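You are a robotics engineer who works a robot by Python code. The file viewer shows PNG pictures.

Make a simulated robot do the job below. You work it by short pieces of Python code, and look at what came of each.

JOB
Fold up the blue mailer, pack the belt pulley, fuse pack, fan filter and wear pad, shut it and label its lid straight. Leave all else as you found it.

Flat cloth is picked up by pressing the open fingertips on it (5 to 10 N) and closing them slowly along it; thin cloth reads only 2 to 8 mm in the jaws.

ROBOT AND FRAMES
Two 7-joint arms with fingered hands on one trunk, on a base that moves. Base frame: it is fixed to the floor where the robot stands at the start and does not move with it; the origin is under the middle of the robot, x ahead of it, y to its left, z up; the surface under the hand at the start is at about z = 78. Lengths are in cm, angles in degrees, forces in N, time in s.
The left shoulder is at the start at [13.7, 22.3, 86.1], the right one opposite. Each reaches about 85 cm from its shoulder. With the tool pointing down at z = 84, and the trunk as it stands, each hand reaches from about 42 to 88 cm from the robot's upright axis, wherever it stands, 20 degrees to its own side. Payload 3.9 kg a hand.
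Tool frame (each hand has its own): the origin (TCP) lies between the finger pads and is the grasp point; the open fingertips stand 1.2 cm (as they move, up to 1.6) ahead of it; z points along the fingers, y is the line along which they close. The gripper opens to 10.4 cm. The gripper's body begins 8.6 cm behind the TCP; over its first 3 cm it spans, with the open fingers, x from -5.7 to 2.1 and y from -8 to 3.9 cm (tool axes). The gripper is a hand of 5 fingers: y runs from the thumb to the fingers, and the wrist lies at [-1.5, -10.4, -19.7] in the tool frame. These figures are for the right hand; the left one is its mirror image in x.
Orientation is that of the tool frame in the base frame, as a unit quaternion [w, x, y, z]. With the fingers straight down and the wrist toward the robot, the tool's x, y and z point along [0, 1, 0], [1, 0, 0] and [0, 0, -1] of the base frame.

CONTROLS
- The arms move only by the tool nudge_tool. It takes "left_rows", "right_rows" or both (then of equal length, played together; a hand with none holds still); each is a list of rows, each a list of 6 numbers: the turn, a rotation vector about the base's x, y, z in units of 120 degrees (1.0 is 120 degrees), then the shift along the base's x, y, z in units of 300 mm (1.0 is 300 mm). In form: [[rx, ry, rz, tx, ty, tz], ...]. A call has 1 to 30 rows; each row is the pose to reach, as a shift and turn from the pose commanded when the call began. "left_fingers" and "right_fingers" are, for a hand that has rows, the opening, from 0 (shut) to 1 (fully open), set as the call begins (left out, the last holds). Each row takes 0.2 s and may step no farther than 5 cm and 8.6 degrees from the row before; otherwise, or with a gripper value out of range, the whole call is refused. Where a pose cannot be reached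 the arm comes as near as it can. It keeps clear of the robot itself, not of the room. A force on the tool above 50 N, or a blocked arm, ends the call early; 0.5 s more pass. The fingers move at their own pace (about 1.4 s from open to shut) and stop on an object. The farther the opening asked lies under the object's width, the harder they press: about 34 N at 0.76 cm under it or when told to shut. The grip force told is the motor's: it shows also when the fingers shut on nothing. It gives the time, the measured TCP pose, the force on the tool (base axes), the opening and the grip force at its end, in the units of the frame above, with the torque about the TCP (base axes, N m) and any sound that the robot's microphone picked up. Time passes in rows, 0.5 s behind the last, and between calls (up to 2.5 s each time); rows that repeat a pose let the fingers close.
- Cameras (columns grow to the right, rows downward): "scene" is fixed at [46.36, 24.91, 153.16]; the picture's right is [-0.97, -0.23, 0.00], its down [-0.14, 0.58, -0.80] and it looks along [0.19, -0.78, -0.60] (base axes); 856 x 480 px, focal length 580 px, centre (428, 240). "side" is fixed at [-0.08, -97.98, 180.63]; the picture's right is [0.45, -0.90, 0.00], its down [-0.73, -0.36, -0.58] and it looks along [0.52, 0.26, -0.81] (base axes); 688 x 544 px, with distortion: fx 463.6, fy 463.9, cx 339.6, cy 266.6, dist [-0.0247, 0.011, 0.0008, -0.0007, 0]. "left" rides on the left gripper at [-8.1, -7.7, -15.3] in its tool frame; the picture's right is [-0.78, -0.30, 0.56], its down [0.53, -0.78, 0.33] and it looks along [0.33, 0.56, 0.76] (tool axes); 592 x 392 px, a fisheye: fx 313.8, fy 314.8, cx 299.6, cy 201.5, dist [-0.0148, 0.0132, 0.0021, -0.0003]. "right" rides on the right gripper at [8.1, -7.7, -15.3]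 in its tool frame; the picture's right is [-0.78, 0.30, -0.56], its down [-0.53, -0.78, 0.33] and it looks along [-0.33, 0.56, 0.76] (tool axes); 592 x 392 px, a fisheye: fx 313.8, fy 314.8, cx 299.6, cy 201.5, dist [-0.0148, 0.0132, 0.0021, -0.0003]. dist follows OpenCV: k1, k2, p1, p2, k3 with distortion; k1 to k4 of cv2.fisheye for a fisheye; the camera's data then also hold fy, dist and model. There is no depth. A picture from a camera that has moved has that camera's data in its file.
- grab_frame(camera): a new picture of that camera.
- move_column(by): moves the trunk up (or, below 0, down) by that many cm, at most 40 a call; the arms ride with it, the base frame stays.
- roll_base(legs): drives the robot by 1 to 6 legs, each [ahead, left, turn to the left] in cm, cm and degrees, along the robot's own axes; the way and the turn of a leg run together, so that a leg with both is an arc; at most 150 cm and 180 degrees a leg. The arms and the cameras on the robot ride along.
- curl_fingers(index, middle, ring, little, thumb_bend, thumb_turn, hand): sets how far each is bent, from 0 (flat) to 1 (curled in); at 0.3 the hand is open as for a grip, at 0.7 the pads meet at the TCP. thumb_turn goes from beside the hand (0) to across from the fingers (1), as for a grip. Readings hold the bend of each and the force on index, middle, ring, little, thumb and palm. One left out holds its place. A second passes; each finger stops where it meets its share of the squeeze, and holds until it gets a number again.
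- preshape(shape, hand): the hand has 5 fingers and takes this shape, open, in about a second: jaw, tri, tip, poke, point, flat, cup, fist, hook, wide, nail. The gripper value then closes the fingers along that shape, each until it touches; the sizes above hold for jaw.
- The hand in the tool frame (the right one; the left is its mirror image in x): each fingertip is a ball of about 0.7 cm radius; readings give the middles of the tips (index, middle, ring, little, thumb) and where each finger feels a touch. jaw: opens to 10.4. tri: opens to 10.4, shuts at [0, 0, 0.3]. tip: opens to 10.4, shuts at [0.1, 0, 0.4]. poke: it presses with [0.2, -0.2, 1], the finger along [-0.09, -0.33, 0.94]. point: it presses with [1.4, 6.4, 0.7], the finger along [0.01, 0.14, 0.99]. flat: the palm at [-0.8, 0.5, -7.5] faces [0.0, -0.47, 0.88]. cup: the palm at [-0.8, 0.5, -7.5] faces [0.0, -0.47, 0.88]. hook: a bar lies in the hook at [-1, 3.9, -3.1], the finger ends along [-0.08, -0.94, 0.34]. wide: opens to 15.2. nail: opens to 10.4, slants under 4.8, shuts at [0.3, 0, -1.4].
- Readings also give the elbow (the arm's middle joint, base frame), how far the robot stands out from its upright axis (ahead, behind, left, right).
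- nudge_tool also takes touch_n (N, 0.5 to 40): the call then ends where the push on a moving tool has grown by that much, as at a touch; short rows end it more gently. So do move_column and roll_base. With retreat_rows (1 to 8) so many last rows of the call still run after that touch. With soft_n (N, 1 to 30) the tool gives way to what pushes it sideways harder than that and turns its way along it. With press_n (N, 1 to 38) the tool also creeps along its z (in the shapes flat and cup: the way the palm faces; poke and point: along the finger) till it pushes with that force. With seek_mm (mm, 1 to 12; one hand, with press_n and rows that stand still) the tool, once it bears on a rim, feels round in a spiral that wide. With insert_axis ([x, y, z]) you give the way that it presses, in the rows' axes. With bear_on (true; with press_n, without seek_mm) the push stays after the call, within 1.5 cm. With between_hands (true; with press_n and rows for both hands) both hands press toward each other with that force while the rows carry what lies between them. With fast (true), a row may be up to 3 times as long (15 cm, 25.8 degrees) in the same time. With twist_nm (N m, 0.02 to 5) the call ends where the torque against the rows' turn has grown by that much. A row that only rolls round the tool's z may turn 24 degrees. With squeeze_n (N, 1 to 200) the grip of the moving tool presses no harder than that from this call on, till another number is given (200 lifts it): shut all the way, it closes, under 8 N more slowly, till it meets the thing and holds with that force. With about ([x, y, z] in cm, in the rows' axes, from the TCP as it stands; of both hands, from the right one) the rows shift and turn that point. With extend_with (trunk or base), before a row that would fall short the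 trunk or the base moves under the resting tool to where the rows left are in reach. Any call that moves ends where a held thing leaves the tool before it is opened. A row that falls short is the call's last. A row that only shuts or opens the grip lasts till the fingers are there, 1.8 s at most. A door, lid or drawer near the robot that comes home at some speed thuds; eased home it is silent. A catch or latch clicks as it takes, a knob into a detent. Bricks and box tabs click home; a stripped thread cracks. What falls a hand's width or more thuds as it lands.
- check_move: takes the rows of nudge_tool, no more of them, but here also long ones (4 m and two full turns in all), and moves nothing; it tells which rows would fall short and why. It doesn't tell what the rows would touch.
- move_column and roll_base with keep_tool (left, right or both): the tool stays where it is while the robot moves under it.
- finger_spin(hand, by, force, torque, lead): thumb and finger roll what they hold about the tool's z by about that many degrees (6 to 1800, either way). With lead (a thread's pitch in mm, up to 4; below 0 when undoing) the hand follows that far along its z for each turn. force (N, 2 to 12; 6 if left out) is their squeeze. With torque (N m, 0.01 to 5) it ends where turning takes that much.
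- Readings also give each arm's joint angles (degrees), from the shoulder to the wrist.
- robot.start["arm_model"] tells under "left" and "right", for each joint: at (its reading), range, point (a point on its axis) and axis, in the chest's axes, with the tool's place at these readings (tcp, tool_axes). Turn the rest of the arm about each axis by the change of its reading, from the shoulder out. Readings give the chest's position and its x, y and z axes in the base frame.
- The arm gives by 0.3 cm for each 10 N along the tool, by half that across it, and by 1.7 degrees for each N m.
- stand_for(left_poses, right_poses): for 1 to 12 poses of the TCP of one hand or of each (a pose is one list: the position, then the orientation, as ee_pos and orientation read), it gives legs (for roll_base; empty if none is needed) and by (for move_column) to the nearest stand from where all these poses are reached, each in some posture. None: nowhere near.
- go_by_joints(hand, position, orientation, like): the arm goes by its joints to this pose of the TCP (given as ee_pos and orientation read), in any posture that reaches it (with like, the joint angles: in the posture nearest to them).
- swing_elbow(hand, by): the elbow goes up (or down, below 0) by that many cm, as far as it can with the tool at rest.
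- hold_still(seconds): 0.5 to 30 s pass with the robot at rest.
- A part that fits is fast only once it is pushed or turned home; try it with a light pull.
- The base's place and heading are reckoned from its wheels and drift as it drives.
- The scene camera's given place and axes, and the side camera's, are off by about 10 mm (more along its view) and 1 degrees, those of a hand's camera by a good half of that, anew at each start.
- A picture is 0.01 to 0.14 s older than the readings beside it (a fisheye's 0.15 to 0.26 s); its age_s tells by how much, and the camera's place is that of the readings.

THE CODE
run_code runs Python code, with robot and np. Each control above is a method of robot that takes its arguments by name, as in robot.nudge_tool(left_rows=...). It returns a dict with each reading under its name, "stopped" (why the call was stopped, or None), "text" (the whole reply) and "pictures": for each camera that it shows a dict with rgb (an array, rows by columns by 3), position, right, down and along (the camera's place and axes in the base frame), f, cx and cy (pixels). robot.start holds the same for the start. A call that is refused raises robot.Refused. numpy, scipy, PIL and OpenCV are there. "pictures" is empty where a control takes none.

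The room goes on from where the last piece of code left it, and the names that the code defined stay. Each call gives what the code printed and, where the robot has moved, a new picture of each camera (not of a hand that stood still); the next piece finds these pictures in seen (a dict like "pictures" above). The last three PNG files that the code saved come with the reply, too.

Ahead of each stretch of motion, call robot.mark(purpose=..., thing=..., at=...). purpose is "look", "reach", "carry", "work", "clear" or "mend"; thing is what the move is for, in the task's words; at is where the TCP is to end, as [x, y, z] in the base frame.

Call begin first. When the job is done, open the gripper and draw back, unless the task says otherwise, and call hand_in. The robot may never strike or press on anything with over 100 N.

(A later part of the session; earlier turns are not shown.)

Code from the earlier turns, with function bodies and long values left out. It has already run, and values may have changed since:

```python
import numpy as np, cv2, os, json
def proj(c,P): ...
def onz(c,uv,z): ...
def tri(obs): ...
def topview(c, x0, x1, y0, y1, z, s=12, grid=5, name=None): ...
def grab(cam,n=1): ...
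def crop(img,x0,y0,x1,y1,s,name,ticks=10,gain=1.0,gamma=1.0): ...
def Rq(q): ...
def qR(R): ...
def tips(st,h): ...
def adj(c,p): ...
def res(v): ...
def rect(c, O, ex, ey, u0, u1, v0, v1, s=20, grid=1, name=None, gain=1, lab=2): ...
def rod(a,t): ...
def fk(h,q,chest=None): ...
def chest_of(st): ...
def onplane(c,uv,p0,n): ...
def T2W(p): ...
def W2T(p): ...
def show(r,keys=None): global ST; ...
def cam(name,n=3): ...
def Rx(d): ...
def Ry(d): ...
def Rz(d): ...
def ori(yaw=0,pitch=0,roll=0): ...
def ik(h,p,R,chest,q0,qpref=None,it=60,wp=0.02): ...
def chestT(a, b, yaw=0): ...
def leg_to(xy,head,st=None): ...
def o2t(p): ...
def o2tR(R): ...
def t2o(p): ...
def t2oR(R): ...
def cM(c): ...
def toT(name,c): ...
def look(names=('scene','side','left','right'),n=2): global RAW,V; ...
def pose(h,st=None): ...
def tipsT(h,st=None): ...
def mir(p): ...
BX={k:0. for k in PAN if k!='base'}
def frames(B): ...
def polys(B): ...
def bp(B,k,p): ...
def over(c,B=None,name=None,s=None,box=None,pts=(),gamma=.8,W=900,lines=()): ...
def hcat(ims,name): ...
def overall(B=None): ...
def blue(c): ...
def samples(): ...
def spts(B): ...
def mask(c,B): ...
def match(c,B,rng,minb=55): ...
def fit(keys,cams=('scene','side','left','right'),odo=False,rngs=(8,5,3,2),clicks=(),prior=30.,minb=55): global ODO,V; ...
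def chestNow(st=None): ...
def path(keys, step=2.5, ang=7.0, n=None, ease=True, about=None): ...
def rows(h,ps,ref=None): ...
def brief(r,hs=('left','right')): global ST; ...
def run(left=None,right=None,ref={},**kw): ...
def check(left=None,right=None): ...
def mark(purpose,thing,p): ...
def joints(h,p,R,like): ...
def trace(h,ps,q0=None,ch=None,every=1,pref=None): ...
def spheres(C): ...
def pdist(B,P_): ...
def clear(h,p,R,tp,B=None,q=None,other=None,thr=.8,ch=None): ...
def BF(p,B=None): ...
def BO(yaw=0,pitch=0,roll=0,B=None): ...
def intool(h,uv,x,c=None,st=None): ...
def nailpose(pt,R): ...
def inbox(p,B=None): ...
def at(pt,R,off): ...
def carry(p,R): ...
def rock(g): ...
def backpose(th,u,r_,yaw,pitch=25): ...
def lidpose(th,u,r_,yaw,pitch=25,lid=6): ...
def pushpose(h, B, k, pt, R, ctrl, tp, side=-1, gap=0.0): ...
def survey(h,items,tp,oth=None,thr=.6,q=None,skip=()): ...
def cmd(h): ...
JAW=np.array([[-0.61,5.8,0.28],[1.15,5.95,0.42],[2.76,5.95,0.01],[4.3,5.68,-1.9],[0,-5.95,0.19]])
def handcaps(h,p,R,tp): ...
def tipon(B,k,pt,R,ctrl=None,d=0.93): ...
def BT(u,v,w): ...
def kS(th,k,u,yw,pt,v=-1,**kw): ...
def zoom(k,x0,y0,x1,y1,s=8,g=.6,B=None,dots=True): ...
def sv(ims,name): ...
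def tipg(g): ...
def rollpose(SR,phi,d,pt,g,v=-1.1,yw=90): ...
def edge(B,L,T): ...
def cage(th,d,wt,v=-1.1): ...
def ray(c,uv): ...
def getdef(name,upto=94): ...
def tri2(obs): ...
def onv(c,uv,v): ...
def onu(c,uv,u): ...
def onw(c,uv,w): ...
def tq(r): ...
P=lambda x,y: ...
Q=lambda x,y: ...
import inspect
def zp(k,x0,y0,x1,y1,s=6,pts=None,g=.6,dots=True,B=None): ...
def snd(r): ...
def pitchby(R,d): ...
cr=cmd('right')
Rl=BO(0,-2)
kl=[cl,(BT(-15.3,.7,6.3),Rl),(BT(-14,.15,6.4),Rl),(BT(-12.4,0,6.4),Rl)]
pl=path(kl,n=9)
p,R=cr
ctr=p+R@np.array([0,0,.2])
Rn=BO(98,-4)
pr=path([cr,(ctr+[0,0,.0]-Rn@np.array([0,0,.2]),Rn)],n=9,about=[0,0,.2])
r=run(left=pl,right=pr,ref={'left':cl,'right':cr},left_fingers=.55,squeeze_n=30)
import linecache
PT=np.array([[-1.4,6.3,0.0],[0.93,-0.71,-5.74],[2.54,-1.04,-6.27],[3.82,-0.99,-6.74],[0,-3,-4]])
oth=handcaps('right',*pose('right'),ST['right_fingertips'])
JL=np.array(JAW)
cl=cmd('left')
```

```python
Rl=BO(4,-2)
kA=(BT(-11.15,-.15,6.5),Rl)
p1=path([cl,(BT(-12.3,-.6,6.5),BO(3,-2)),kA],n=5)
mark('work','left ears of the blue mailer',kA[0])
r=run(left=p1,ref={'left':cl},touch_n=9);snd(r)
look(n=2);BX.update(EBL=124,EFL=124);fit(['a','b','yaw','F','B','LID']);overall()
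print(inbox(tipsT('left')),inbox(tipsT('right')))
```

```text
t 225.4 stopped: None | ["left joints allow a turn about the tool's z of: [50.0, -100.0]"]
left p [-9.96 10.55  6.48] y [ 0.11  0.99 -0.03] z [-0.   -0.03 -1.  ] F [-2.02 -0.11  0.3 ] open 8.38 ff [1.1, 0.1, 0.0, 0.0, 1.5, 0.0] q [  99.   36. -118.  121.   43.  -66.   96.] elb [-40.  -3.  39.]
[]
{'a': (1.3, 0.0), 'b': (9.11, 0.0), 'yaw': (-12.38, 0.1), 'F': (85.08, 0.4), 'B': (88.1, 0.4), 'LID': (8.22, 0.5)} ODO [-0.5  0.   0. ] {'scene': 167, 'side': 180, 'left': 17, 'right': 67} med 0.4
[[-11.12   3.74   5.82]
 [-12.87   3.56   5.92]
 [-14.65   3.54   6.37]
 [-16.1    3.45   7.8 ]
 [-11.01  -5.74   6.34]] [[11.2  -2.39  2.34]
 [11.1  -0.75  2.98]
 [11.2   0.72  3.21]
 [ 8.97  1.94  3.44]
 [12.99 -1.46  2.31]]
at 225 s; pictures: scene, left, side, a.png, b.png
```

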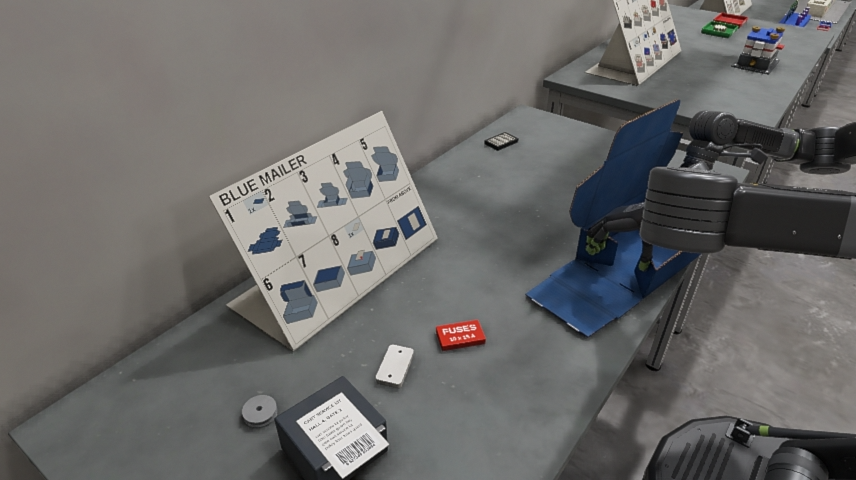

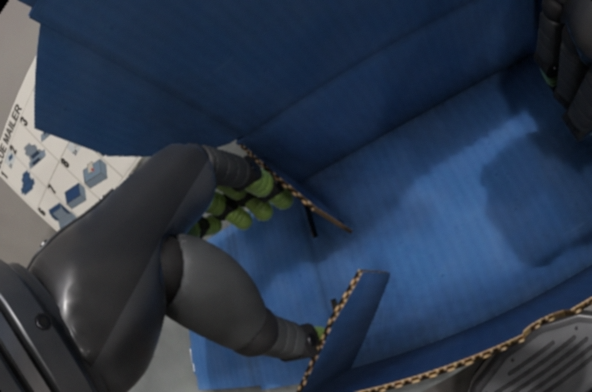

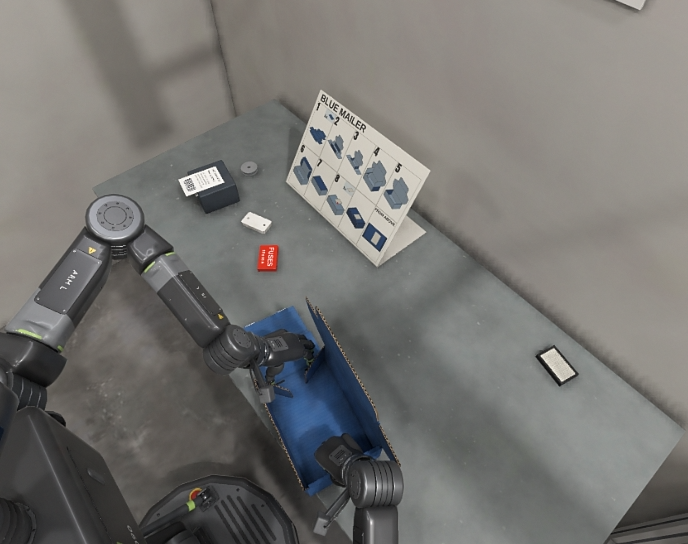

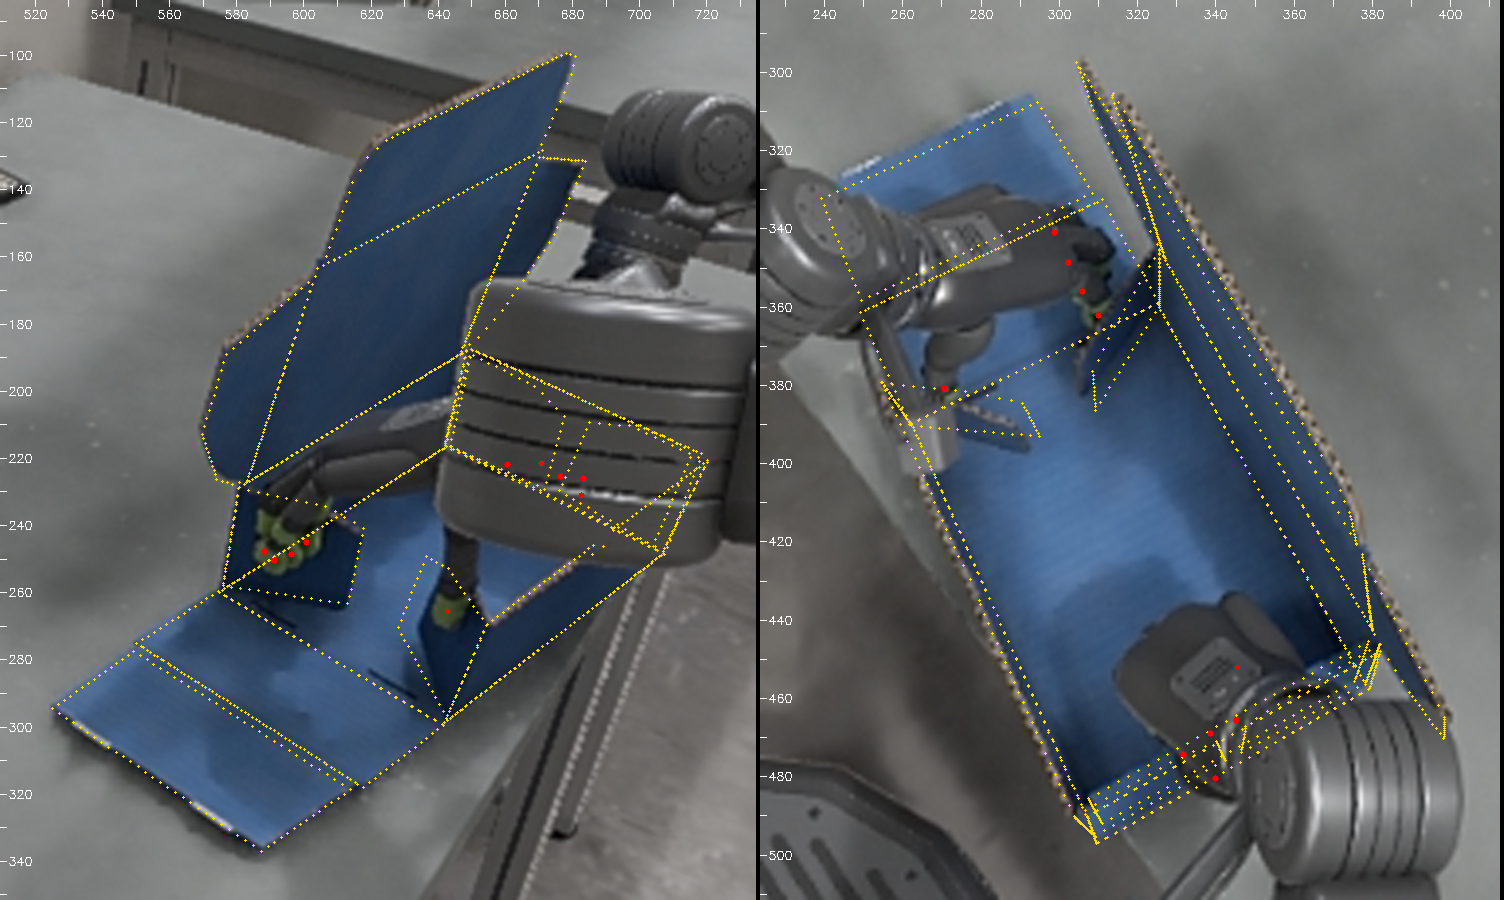

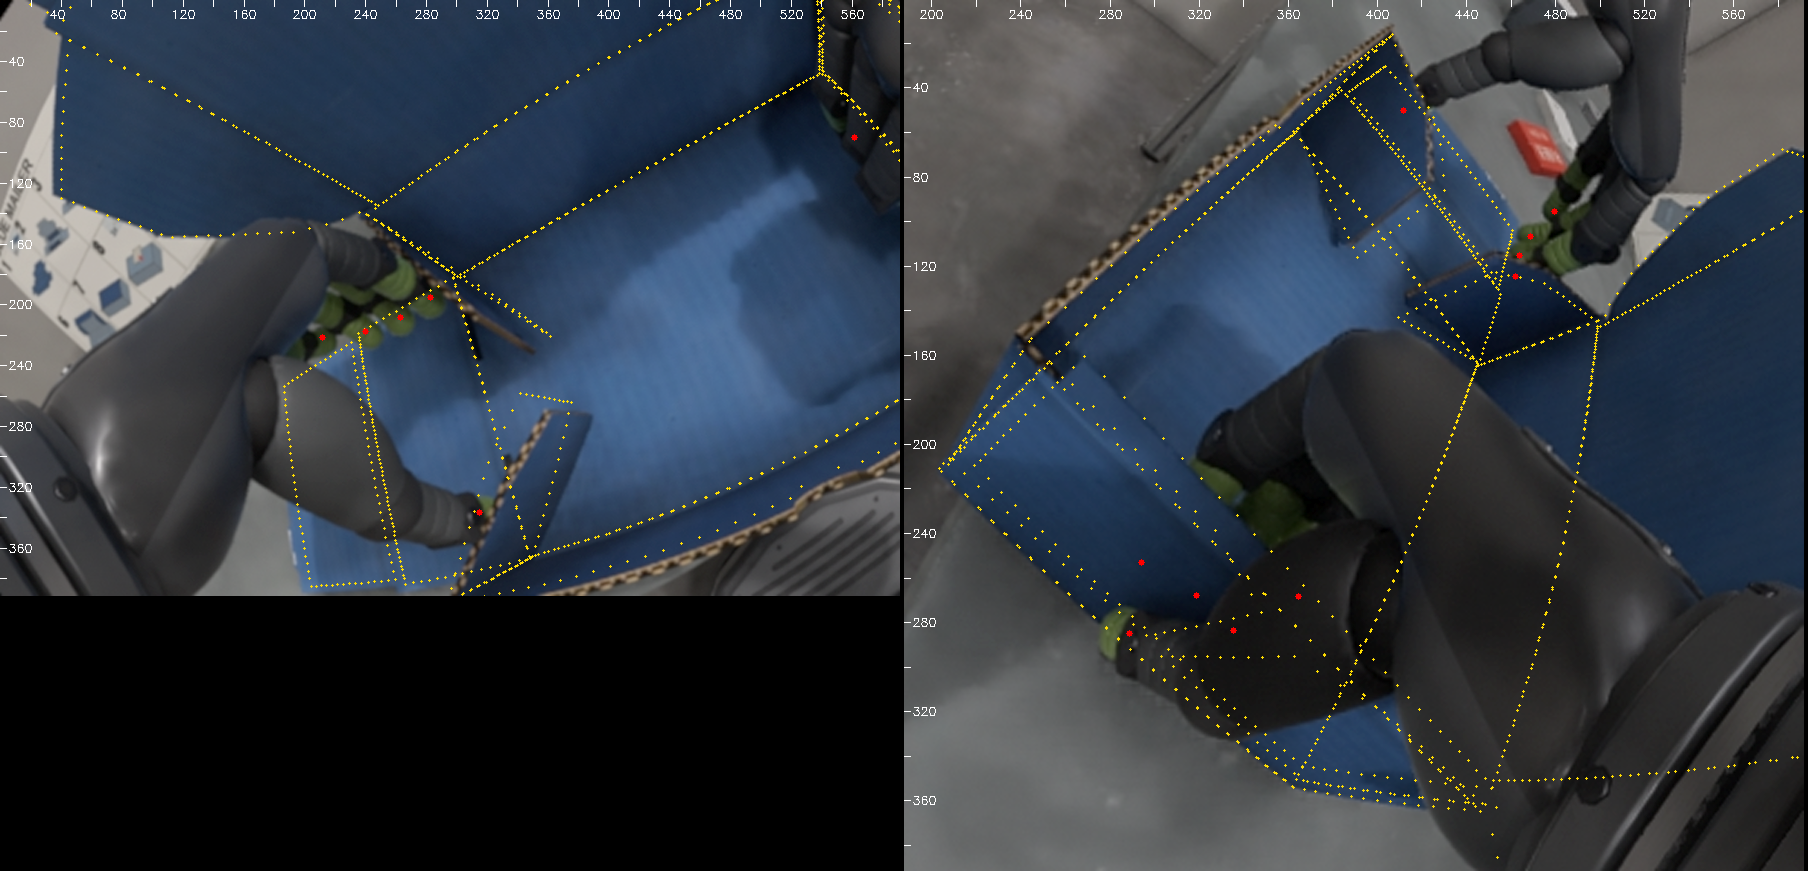

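```python
cl=cmd('left');print(inbox(cl[0]),pose('left')[1][:,1])
Rp=BO(-14,8)
kP=at(BT(12.0,-7.6,11.6),Rp,PT[0])
b0=inbox(cl[0])
keys=[cl,(BT(b0[0]+.45,b0[1]+.5,6.9),BO(-1,-2)),(BT(b0[0]+.3,b0[1]+.2,9.2),BO(-2,-1)),(BT(-8.5,-3,12),BO(-5,2)),(BT(1,-11,13),BO(-10,6)),kP]
pl=path(keys,step=3)
oth=handcaps('right',*pose('right'),ST['right_fingertips'])
q=survey('left',[(i,k,dict(BX,EBL=90,EFL=90)) for i,k in enumerate(pl)][2:],ST['left_fingertips'],oth=oth,thr=1.2)
print(robot.check_move(left_rows=rows('left',pl,cl))['text'])
```

```text
[-11.3   -1.01   6.48] [ 0.11  0.99 -0.03]
2 [  99.   41. -109.  124.   46.  -65.   82.] 0.0 elb [-42.  -5.  38.] wr [-13.   0.  30.] {}
3 [  95.   40. -104.  129.   44.  -71.   83.] 0.0 elb [-42.  -4.  37.] wr [-12.  -2.  31.] {}
4 [  93.   38. -101.  133.   42.  -76.   85.] 0.0 elb [-41.  -4.  36.] wr [-11.  -5.  32.] {}
5 [  91.   35. -100.  136.   40.  -81.   88.] 0.0 elb [-40.  -3.  35.] wr [-10.  -7.  32.] {}
6 [  90.   31. -100.  139.   38.  -85.   93.] 0.0 elb [-37.  -2.  35.] wr [ -8. -10.  32.] {}
7 [  91.   25. -101.  141.   37.  -89.   97.] 0.0 elb [-35.  -0.  35.] wr [ -7. -12.  32.] {}
8 [  92.   19. -102.  141.   36.  -92.  102.] 0.0 elb [-31.   1.  35.] wr [ -5. -14.  31.] {}
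9 [  92.   13. -105.  140.   35.  -93.  106.] 0.0 elb [-28.   2.  36.] wr [ -3. -15.  31.] {}
10 [  92.    7. -107.  137.   34.  -94.  109.] 0.0 elb [-24.   2.  35.] wr [ -1. -16.  29.] {}
11 [  92.    4. -108.  135.   34.  -94.  110.] 0.0 elb [-23.   2.  35.] wr [  0. -17.  29.] {'f2/other': 1.0}
every row is in reach
left fingertips at the last pose, as now bent (base frame): [[10.5, -83.8, 89.0], [11.8, -82.8, 89.2], [13.1, -81.7, 89.6], [14.1, -80.6, 91.1], [5.0, -76.2, 88.0]]
at 225 s; pictures: scene, side
```

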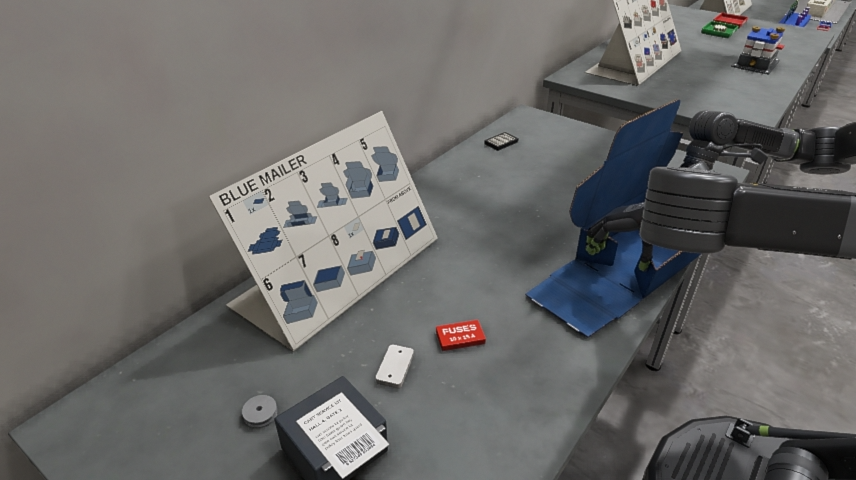

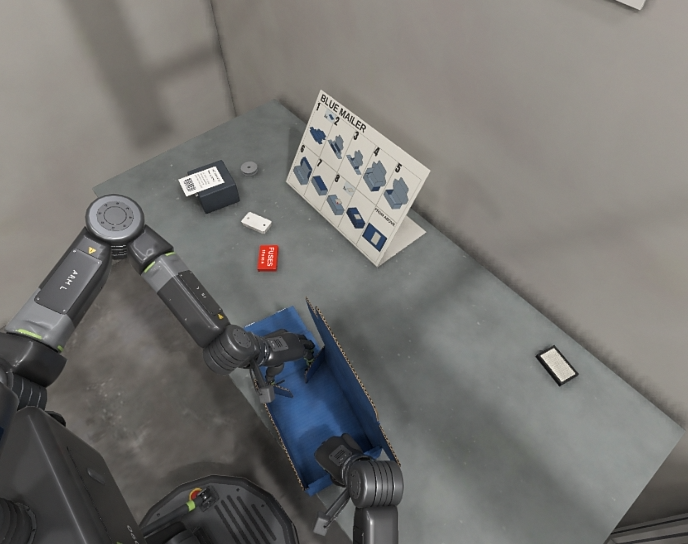

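```python
Rp=BO(-16,4)
kP=at(BT(12.0,-7.4,11.6),Rp,PT[0])
k1=(BT(b0[0]+.5,b0[1]+.5,6.8),BO(-1,-2))
keys=[k1,(BT(b0[0]+.3,b0[1]+.2,9.2),BO(-2,-1)),(BT(-8.5,-3,12),BO(-5,1)),(BT(1,-11,13),BO(-11,3)),kP]
pl=[k1]+path(keys,step=3)
mark('reach','top of the right side wall',kP[0])
r=run(left=pl,ref={'left':cl});snd(r)
r=robot.preshape(shape='point',hand='left');brief(r,['left','right'])
print(r['left_fingertips'],r['left_bend'])
look(n=2);BX.update(EBL=64,EFL=66);fit(['a','b','yaw','F','B','LID','roll']);overall()
print(inbox(tipsT('left')),inbox(tipsT('right')))
```

```text
t 229.0 stopped: None | ["left joints allow a turn about the tool's z of: [120.0, -70.0]"]
left p [ 7.24 -5.69 11.26] y [0.47 0.88 0.07] z [ 0.03  0.06 -1.  ] F [-0.08 -0.58 -0.6 ] open 8.69 ff [0.0, 0.0, 0.0, 0.1, 0.1, 0.1] q [ 100.    4. -110.  135.   42.  -85.  112.] elb [-22.   2.  40.]
[]
t 230.6 stopped: None | []
left p [ 7.23 -5.67 11.25] y [0.47 0.88 0.07] z [ 0.03  0.06 -1.  ] F [-0.54 -0.01 -0.3 ] open 0.0 ff [0.1, 0.1, 0.1, 0.0, 0.0, 0.1] q [ 100.    4. -110.  135.   42.  -85.  112.] elb [-22.   2.  40.]
right p [12.2   4.87  2.68] y [-1.   -0.01 -0.1 ] z [ 0.1 -0.  -1. ] F [1.72 1.83 4.9 ] open 0.57 ff [8.1, 7.7, 6.0, 0.1, 22.2, 0.1] q [ 39.  38. -43. 109.  73. -83. -41.] elb [ 41. -15.  15.]
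[[-1.43, 6.6, -0.25], [0.99, -0.71, -5.55], [2.54, -0.99, -5.82], [3.61, -0.93, -6.1], [-1.81, 3.32, -2.72]] [0.26, 0.98, 0.98, 0.96, 1.0, 0.58]
{'a': (1.6, 0.0), 'b': (10.71, 0.0), 'yaw': (-20.8, 0.1), 'F': (87.41, 0.4), 'B': (86.41, 0.5), 'LID': (10.16, 0.6), 'roll': (0.11, 0.1)} ODO [-0.5  0.   0. ] {'scene': 208, 'side': 274, 'left': 58, 'right': 29} med 0.56
[[ 13.32  -6.98  11.95]
 [  9.98 -14.28  16.74]
 [  8.4  -14.38  17.  ]
 [  7.35 -14.2   17.28]
 [ 13.27 -10.45  14.19]] [[11.58 -2.24  2.6 ]
 [11.37 -0.71  3.25]
 [11.51  0.84  3.73]
 [ 8.82  1.63  3.68]
 [13.44 -1.34  2.54]]
at 231 s; pictures: scene, left, side, a.png, b.png
```

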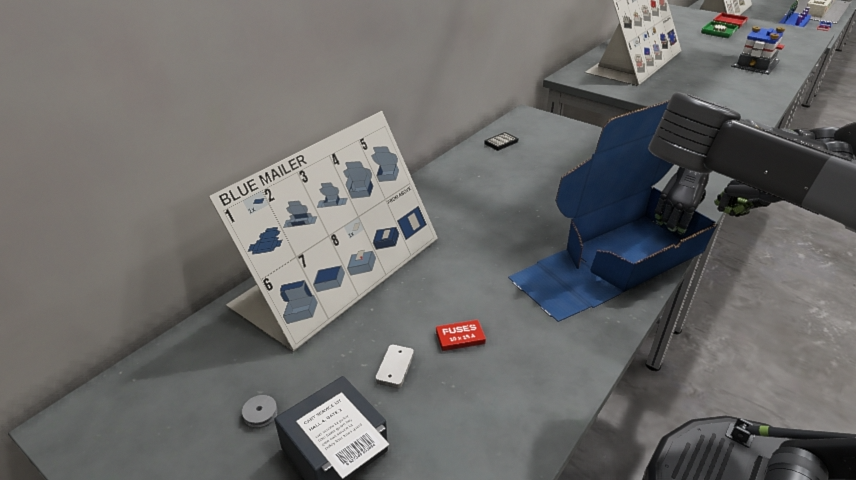

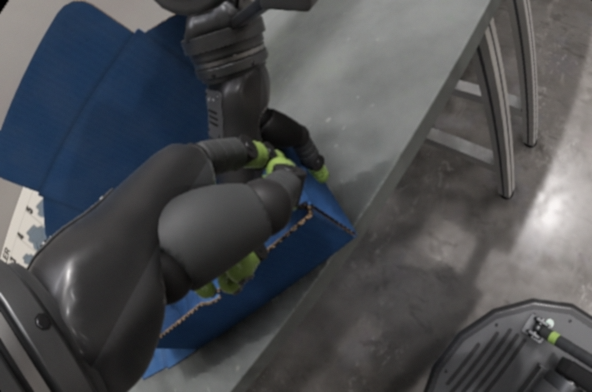

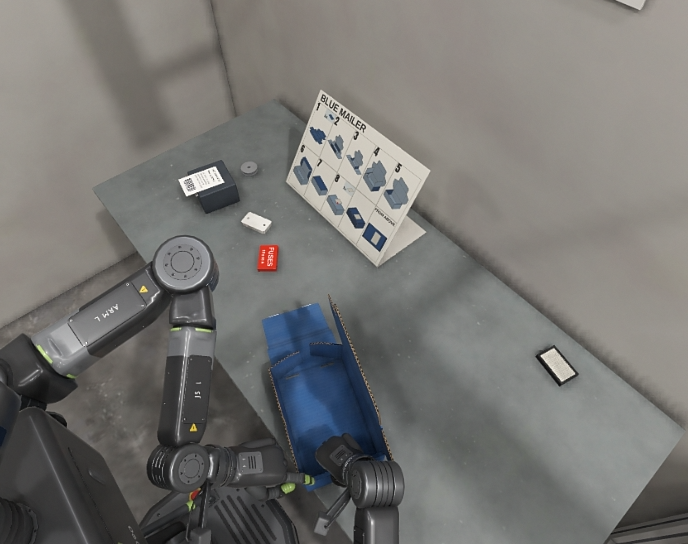

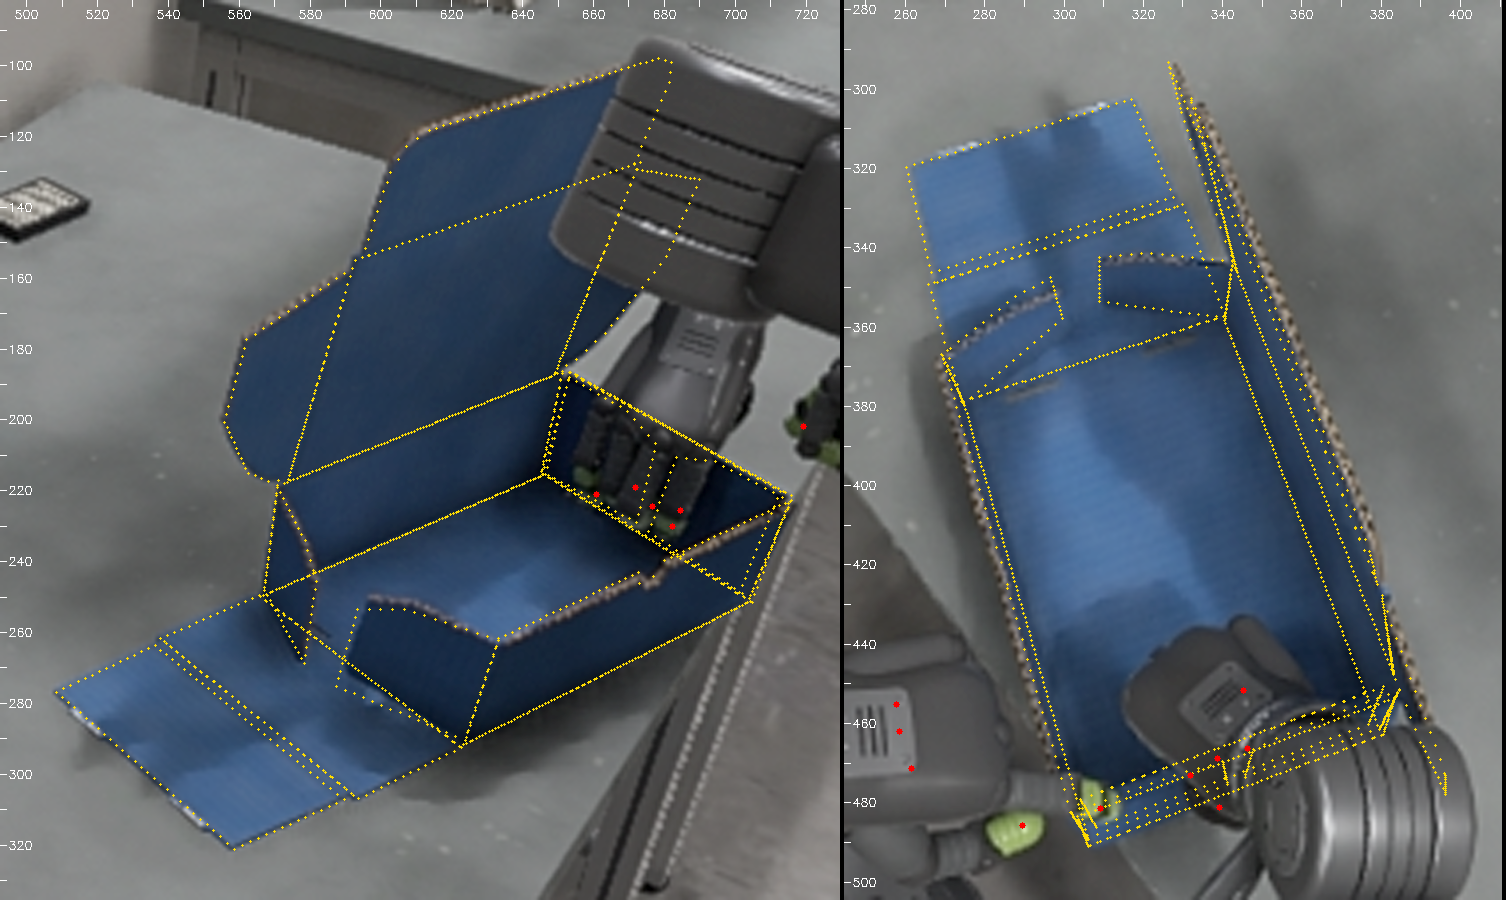

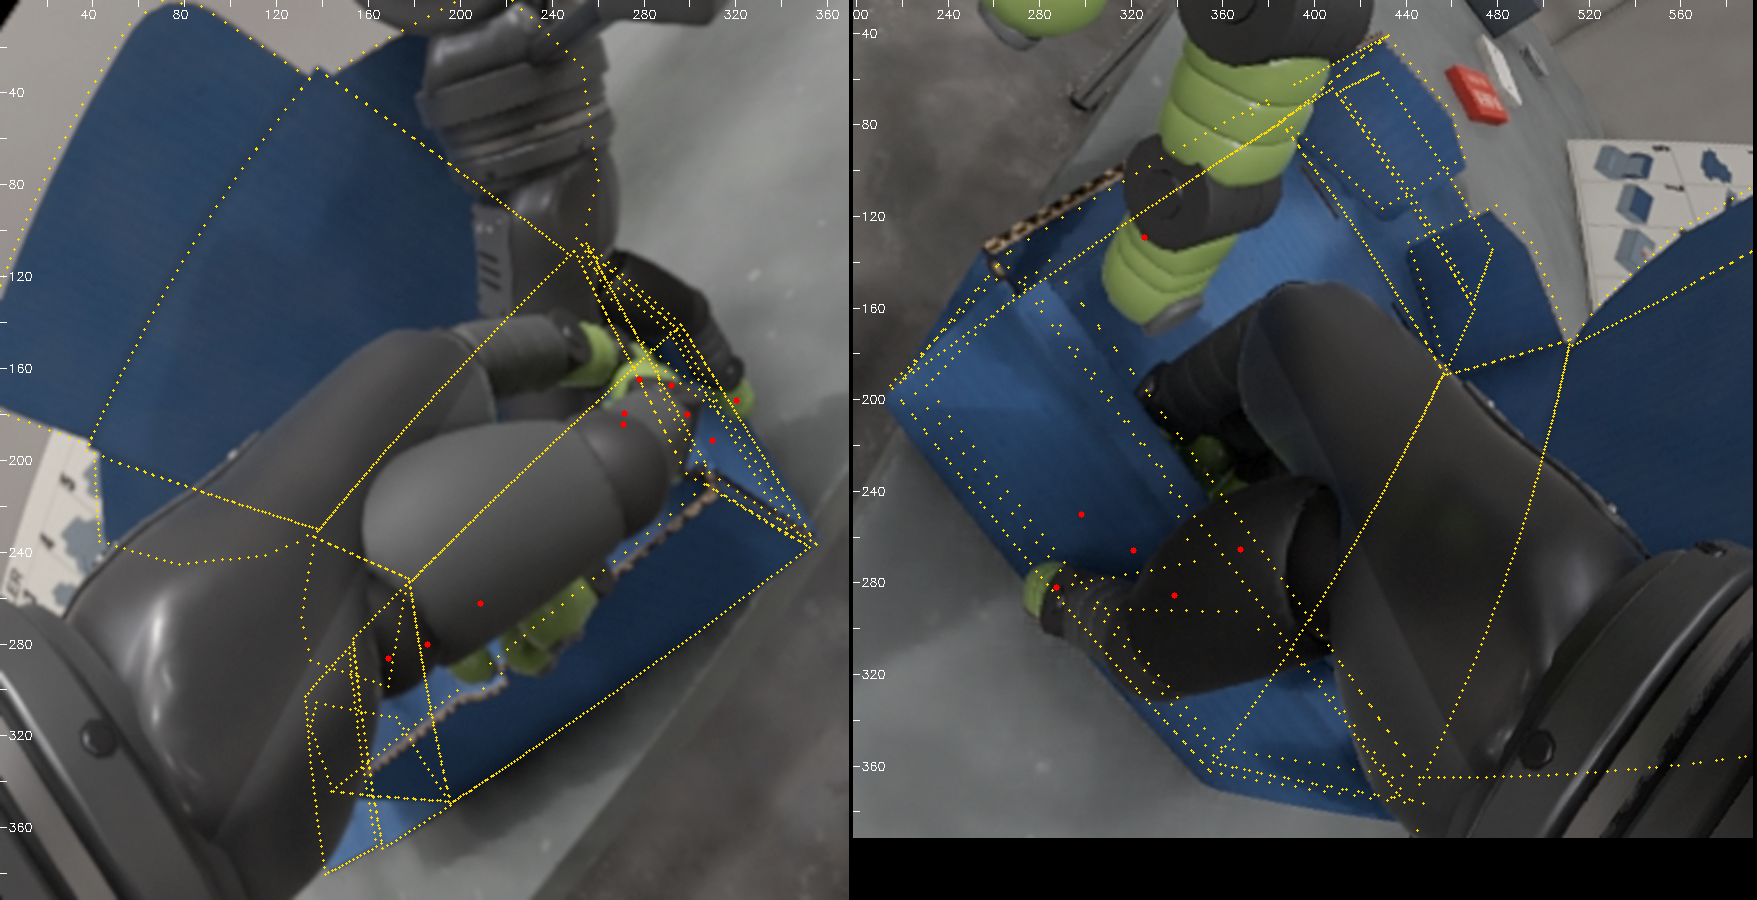

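```python
look(n=3)
tp=tipsT('left')
sv([zp('right',230,90,380,240,6,[tp[0]],dots=False),zp('left',240,120,370,250,7,[tp[0]],dots=False)],'a.png')
sv([zp('side',285,455,345,500,14,[tp[0]],dots=False),zp('scene',660,180,740,260,10,[tp[0]],dots=False)],'b.png')
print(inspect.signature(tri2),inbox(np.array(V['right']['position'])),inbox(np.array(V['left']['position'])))
```

```text
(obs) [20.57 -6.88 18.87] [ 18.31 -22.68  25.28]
at 231 s; pictures: a.png, b.png
```

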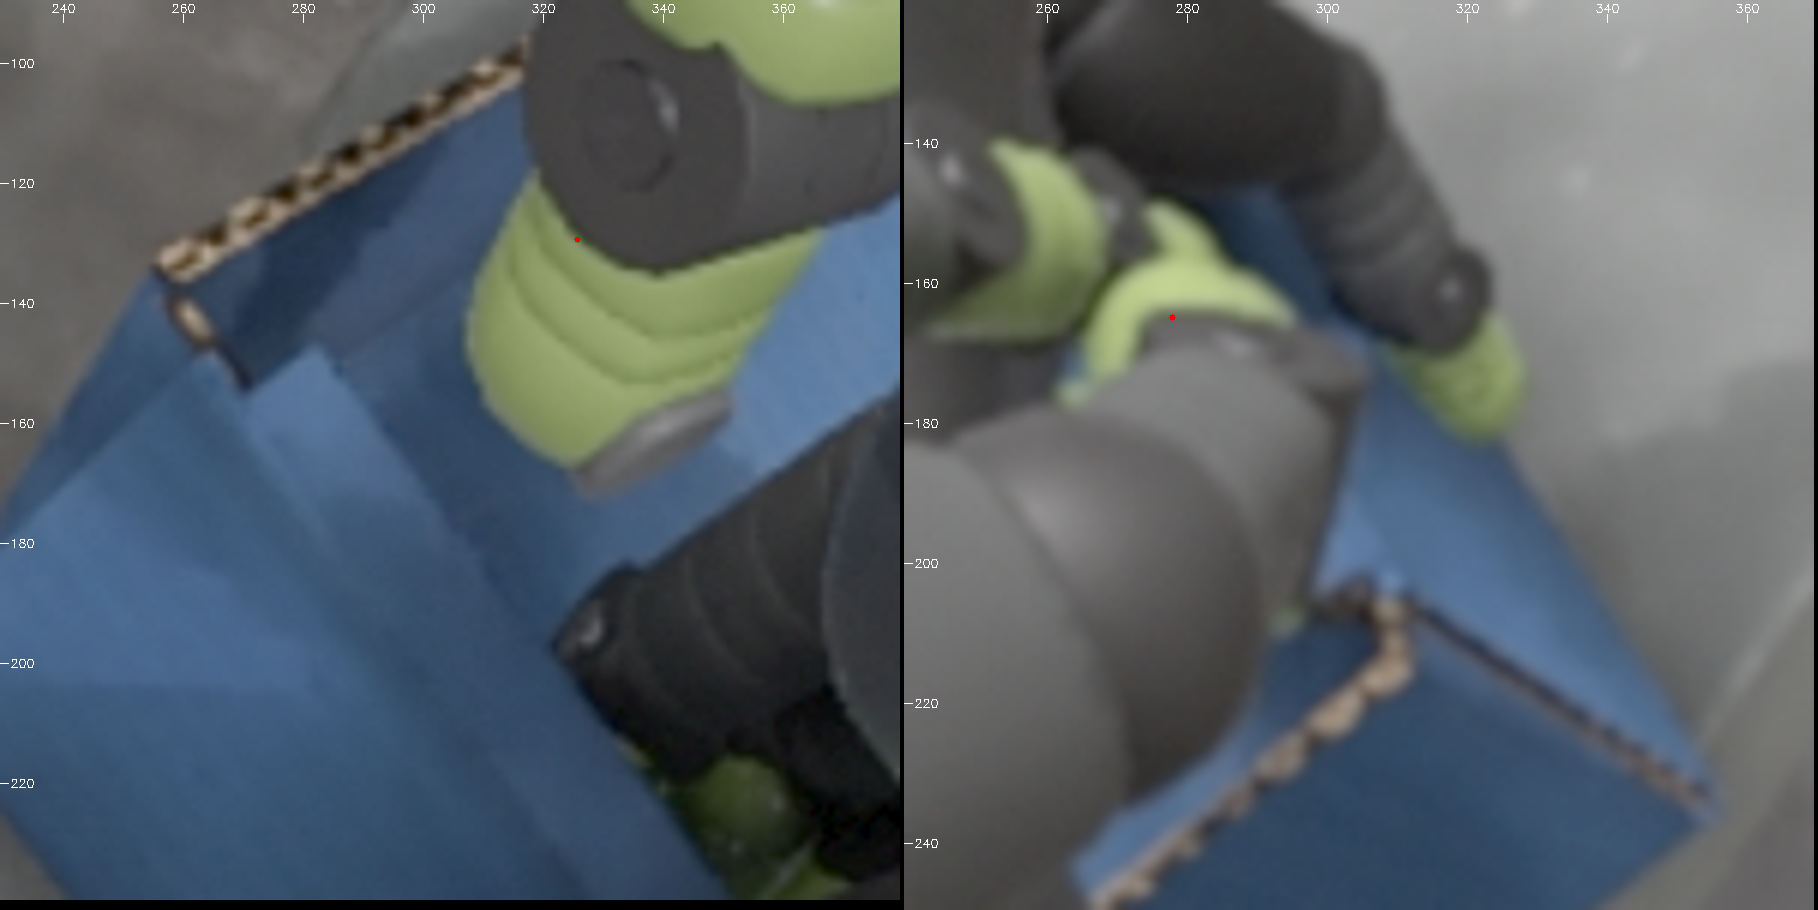

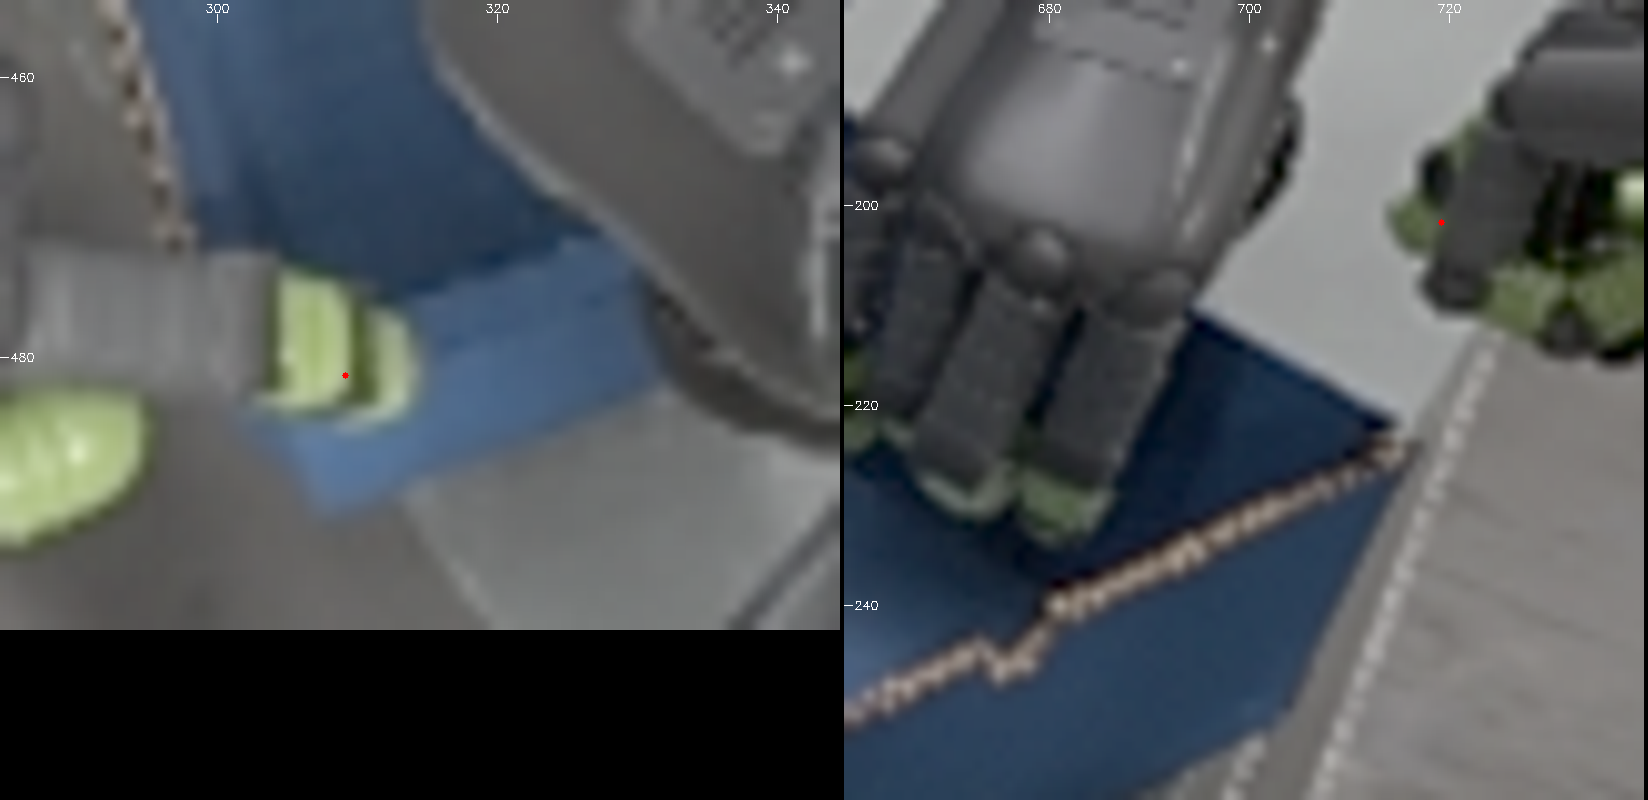

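```python
def triV(obs):
    A=np.zeros((3,3));b=np.zeros(3)
    for k,uv in obs:
        c=V[k];d=ray(c,uv)[0];d=d/np.linalg.norm(d);o=np.array(c['position']);w=1. if k in('left','right') else .3
        M=(np.eye(3)-np.outer(d,d))*w;A+=M;b+=M@o
    P_=np.linalg.solve(A,b);return P_,[(k,(proj(V[k],P_)[0]-uv).round(1)) for k,uv in obs]
for nm,obs in [('ridge',[('right',(282.3,147)),('left',(297.5,205.5)),('scene',(714.5,221.5))]),('ridge rs',[('right',(282.3,147)),('scene',(714.5,221.5))]),
  ('outer top',[('right',(263,149)),('left',(311,203))]),('outer bottom',[('left',(357,236)),('side',(308.5,491.5))]),('F corner',[('right',(256,134)),('left',(311,215)),('scene',(716,224))]),
  ('tip',[('right',(329,146)),('side',(310.5,481)),('scene',(717.5,202))])]:
    P_,e=triV(obs);print(nm,inbox(P_),e)
print(inbox(tp[0]))
```

```text
ridge [11.99 -7.62  8.11] [('right', array([ 0.9, -3.2])), ('left', array([ 2.2, -0.4])), ('scene', array([-2.3, -0.9]))]
ridge rs [12.16 -7.64  8.07] [('right', array([-2.3, -1.3])), ('scene', array([-1.8, -1. ]))]
outer top [12.79 -7.95  7.82] [('right', array([ 0.5, -0.2])), ('left', array([ 0.3, -0. ]))]
outer bottom [12.58 -7.68 -0.69] [('left', array([ 0.2, -0.2])), ('side', array([-0.2, -0.4]))]
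F corner [12.33 -8.66  7.58] [('right', array([ 2.8, -0.3])), ('left', array([ 1.1, -0.4])), ('scene', array([0.8, 0.7]))]
tip [13.35 -6.56 11.67] [('right', array([-1.1, -1.9])), ('side', array([ 1., -0.])), ('scene', array([-0.4, -0.1]))]
[13.32 -6.98 11.95]
at 231 s; pictures: none, as the robot has not moved
```

```python
PT=np.array(ST['left_fingertips']);cl=cmd('left');R=cl[1]
ka=at(BT(12.0,-6.35,9.9),R,PT[0]);kb=at(BT(12.0,-6.35,9.3),R,PT[0]);kc=at(BT(12.0,-6.35,7.7),R,PT[0])
pl=path([cl,at(BT(12.3,-6.5,10.7),R,PT[0]),ka,kb],n=4,ease=False)+path([kb,kc],n=8,ease=False)
mark('work','top of the right side wall',kb[0])
r=run(left=pl,ref={'left':cl},touch_n=26);snd(r)
print(inbox(tipsT('left')),r.get('left_touch'),r['right_opening'],r['right_finger forces'],r['right_wrist_force'])
look(n=2);sv([zp('right',200,90,380,260,6,dots=False),zp('left',240,120,400,280,6,dots=False)],'a.png')
```

```text
t 233.9 stopped: None | ["left joints allow a turn about the tool's z of: [150.0, -70.0]"]
left p [ 6.29 -4.71  7.83] y [0.47 0.88 0.12] z [ 0.07  0.1  -0.99] F [-4.08 -4.69 18.5 ] open 0.0 ff [18.6, 0.0, 0.1, 0.0, 0.0, 0.0] q [  96.    5. -117.  134.   30.  -83.  114.] elb [-24.   2.  38.]
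[]
[[ 12.15  -6.42   8.72]
 [  8.55 -14.06  13.37]
 [  7.21 -14.03  13.95]
 [  5.92 -13.96  14.33]
 [ 11.83 -10.24  10.87]] [[-1.6, 7.07, 0.37], None, None, None, None] 0.6 [7.3, 7.6, 6.5, 0.0, 22.7, 0.0] [2.4, -5.2, 4.1]
at 234 s; pictures: scene, left, side
```

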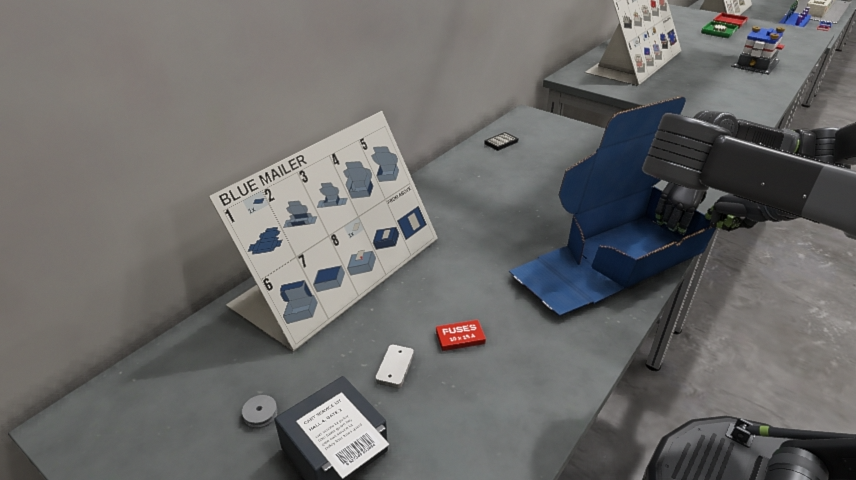

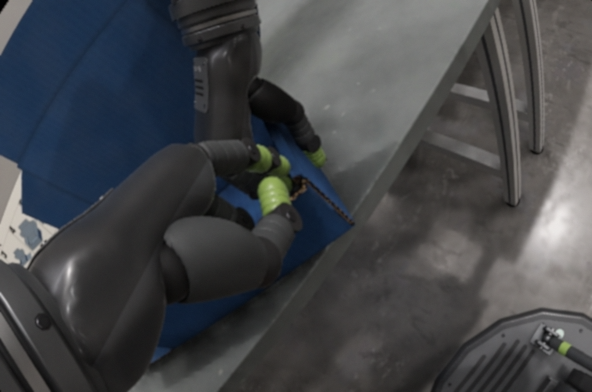

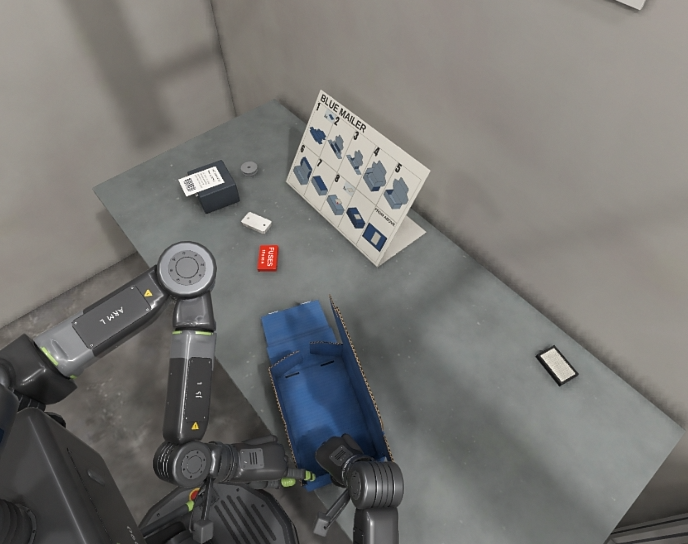

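```python
look(n=3)
fit(['a','b','yaw','F','B','LID','roll','tilt','w'])
sv([zp('right',200,90,380,260,6,dots=False),zp('left',240,120,400,280,6,dots=False)],'a.png')
sv([zp('scene',500,160,740,330,6)],'b.png')
```

```text
{'a': (1.79, 0.0), 'b': (10.84, 0.0), 'yaw': (-20.87, 0.1), 'F': (85.06, 0.5), 'B': (86.61, 0.5), 'LID': (10.43, 0.7), 'roll': (2.86, 0.2), 'tilt': (-0.26, 0.3), 'w': (0.3, 0.1)} ODO [-0.5  0.   0. ] {'scene': 176, 'side': 264, 'left': 37, 'right': 62} med 0.38
at 234 s; pictures: b.png
```

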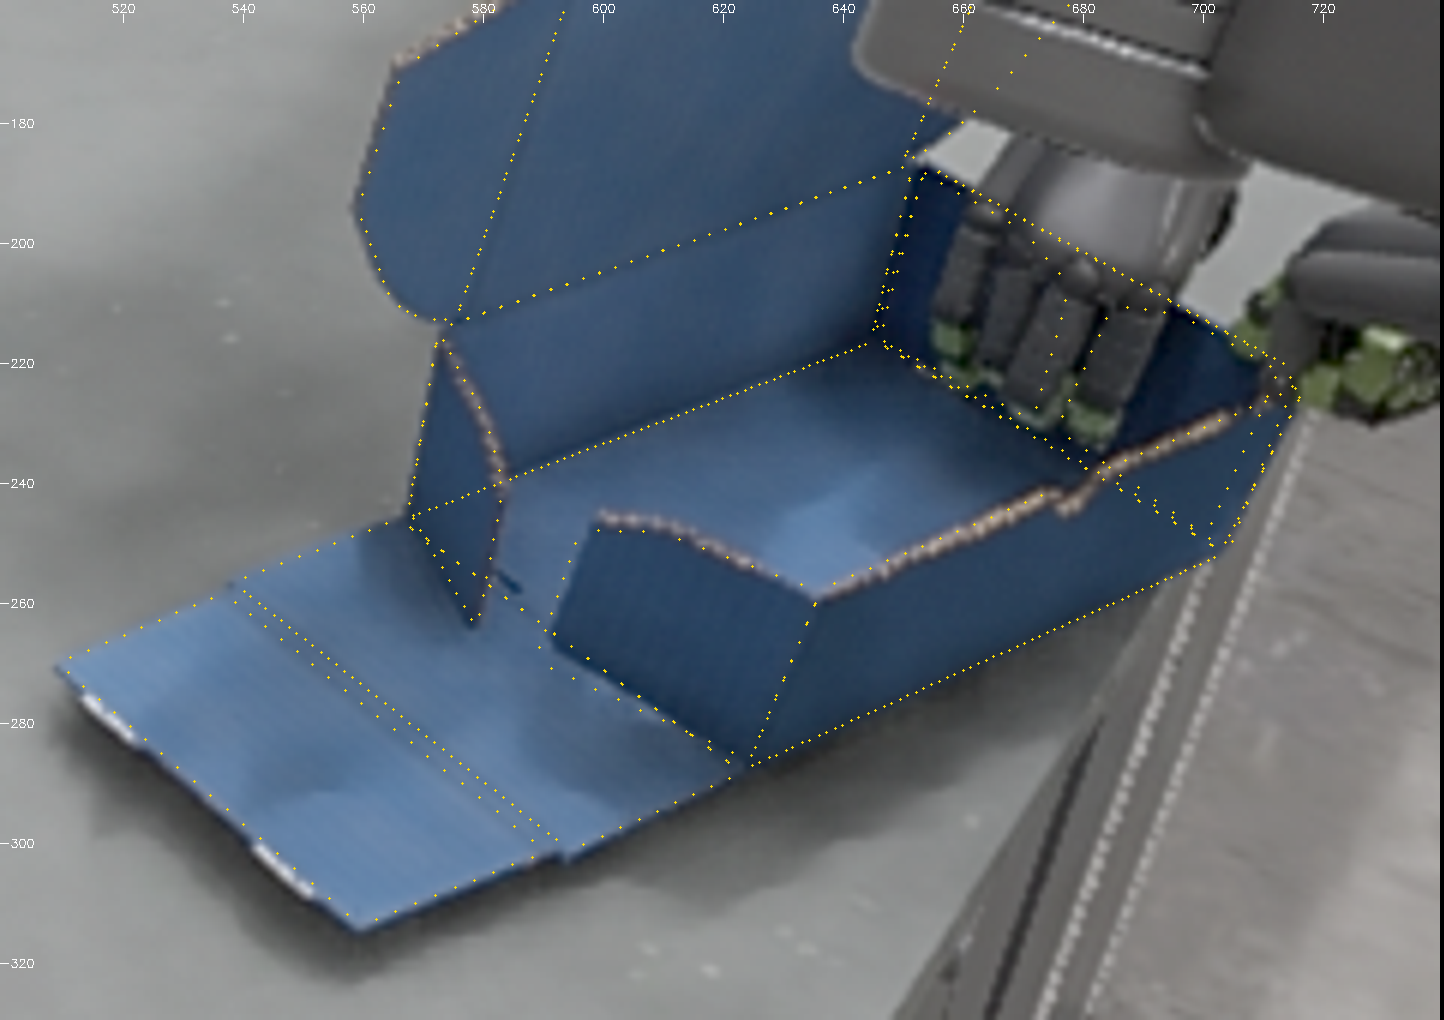

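View a.png

```text
The path a.png is not an absolute path, it should start with `/`. Maybe you meant /a.png?
```

```python
import os;print(os.getcwd(),os.listdir('.')[:20])
sv([zp('right',200,90,380,260,5,dots=False),zp('left',240,120,400,280,5,dots=False)],'c.png')
```

```text
/workdir/runs/start0 ['now.json', '.link', '.new', 'a.png', '.mark', 'c.png', '.shown', 'printed.txt', 'pics', 'b.png']
at 234 s; pictures: c.png
```

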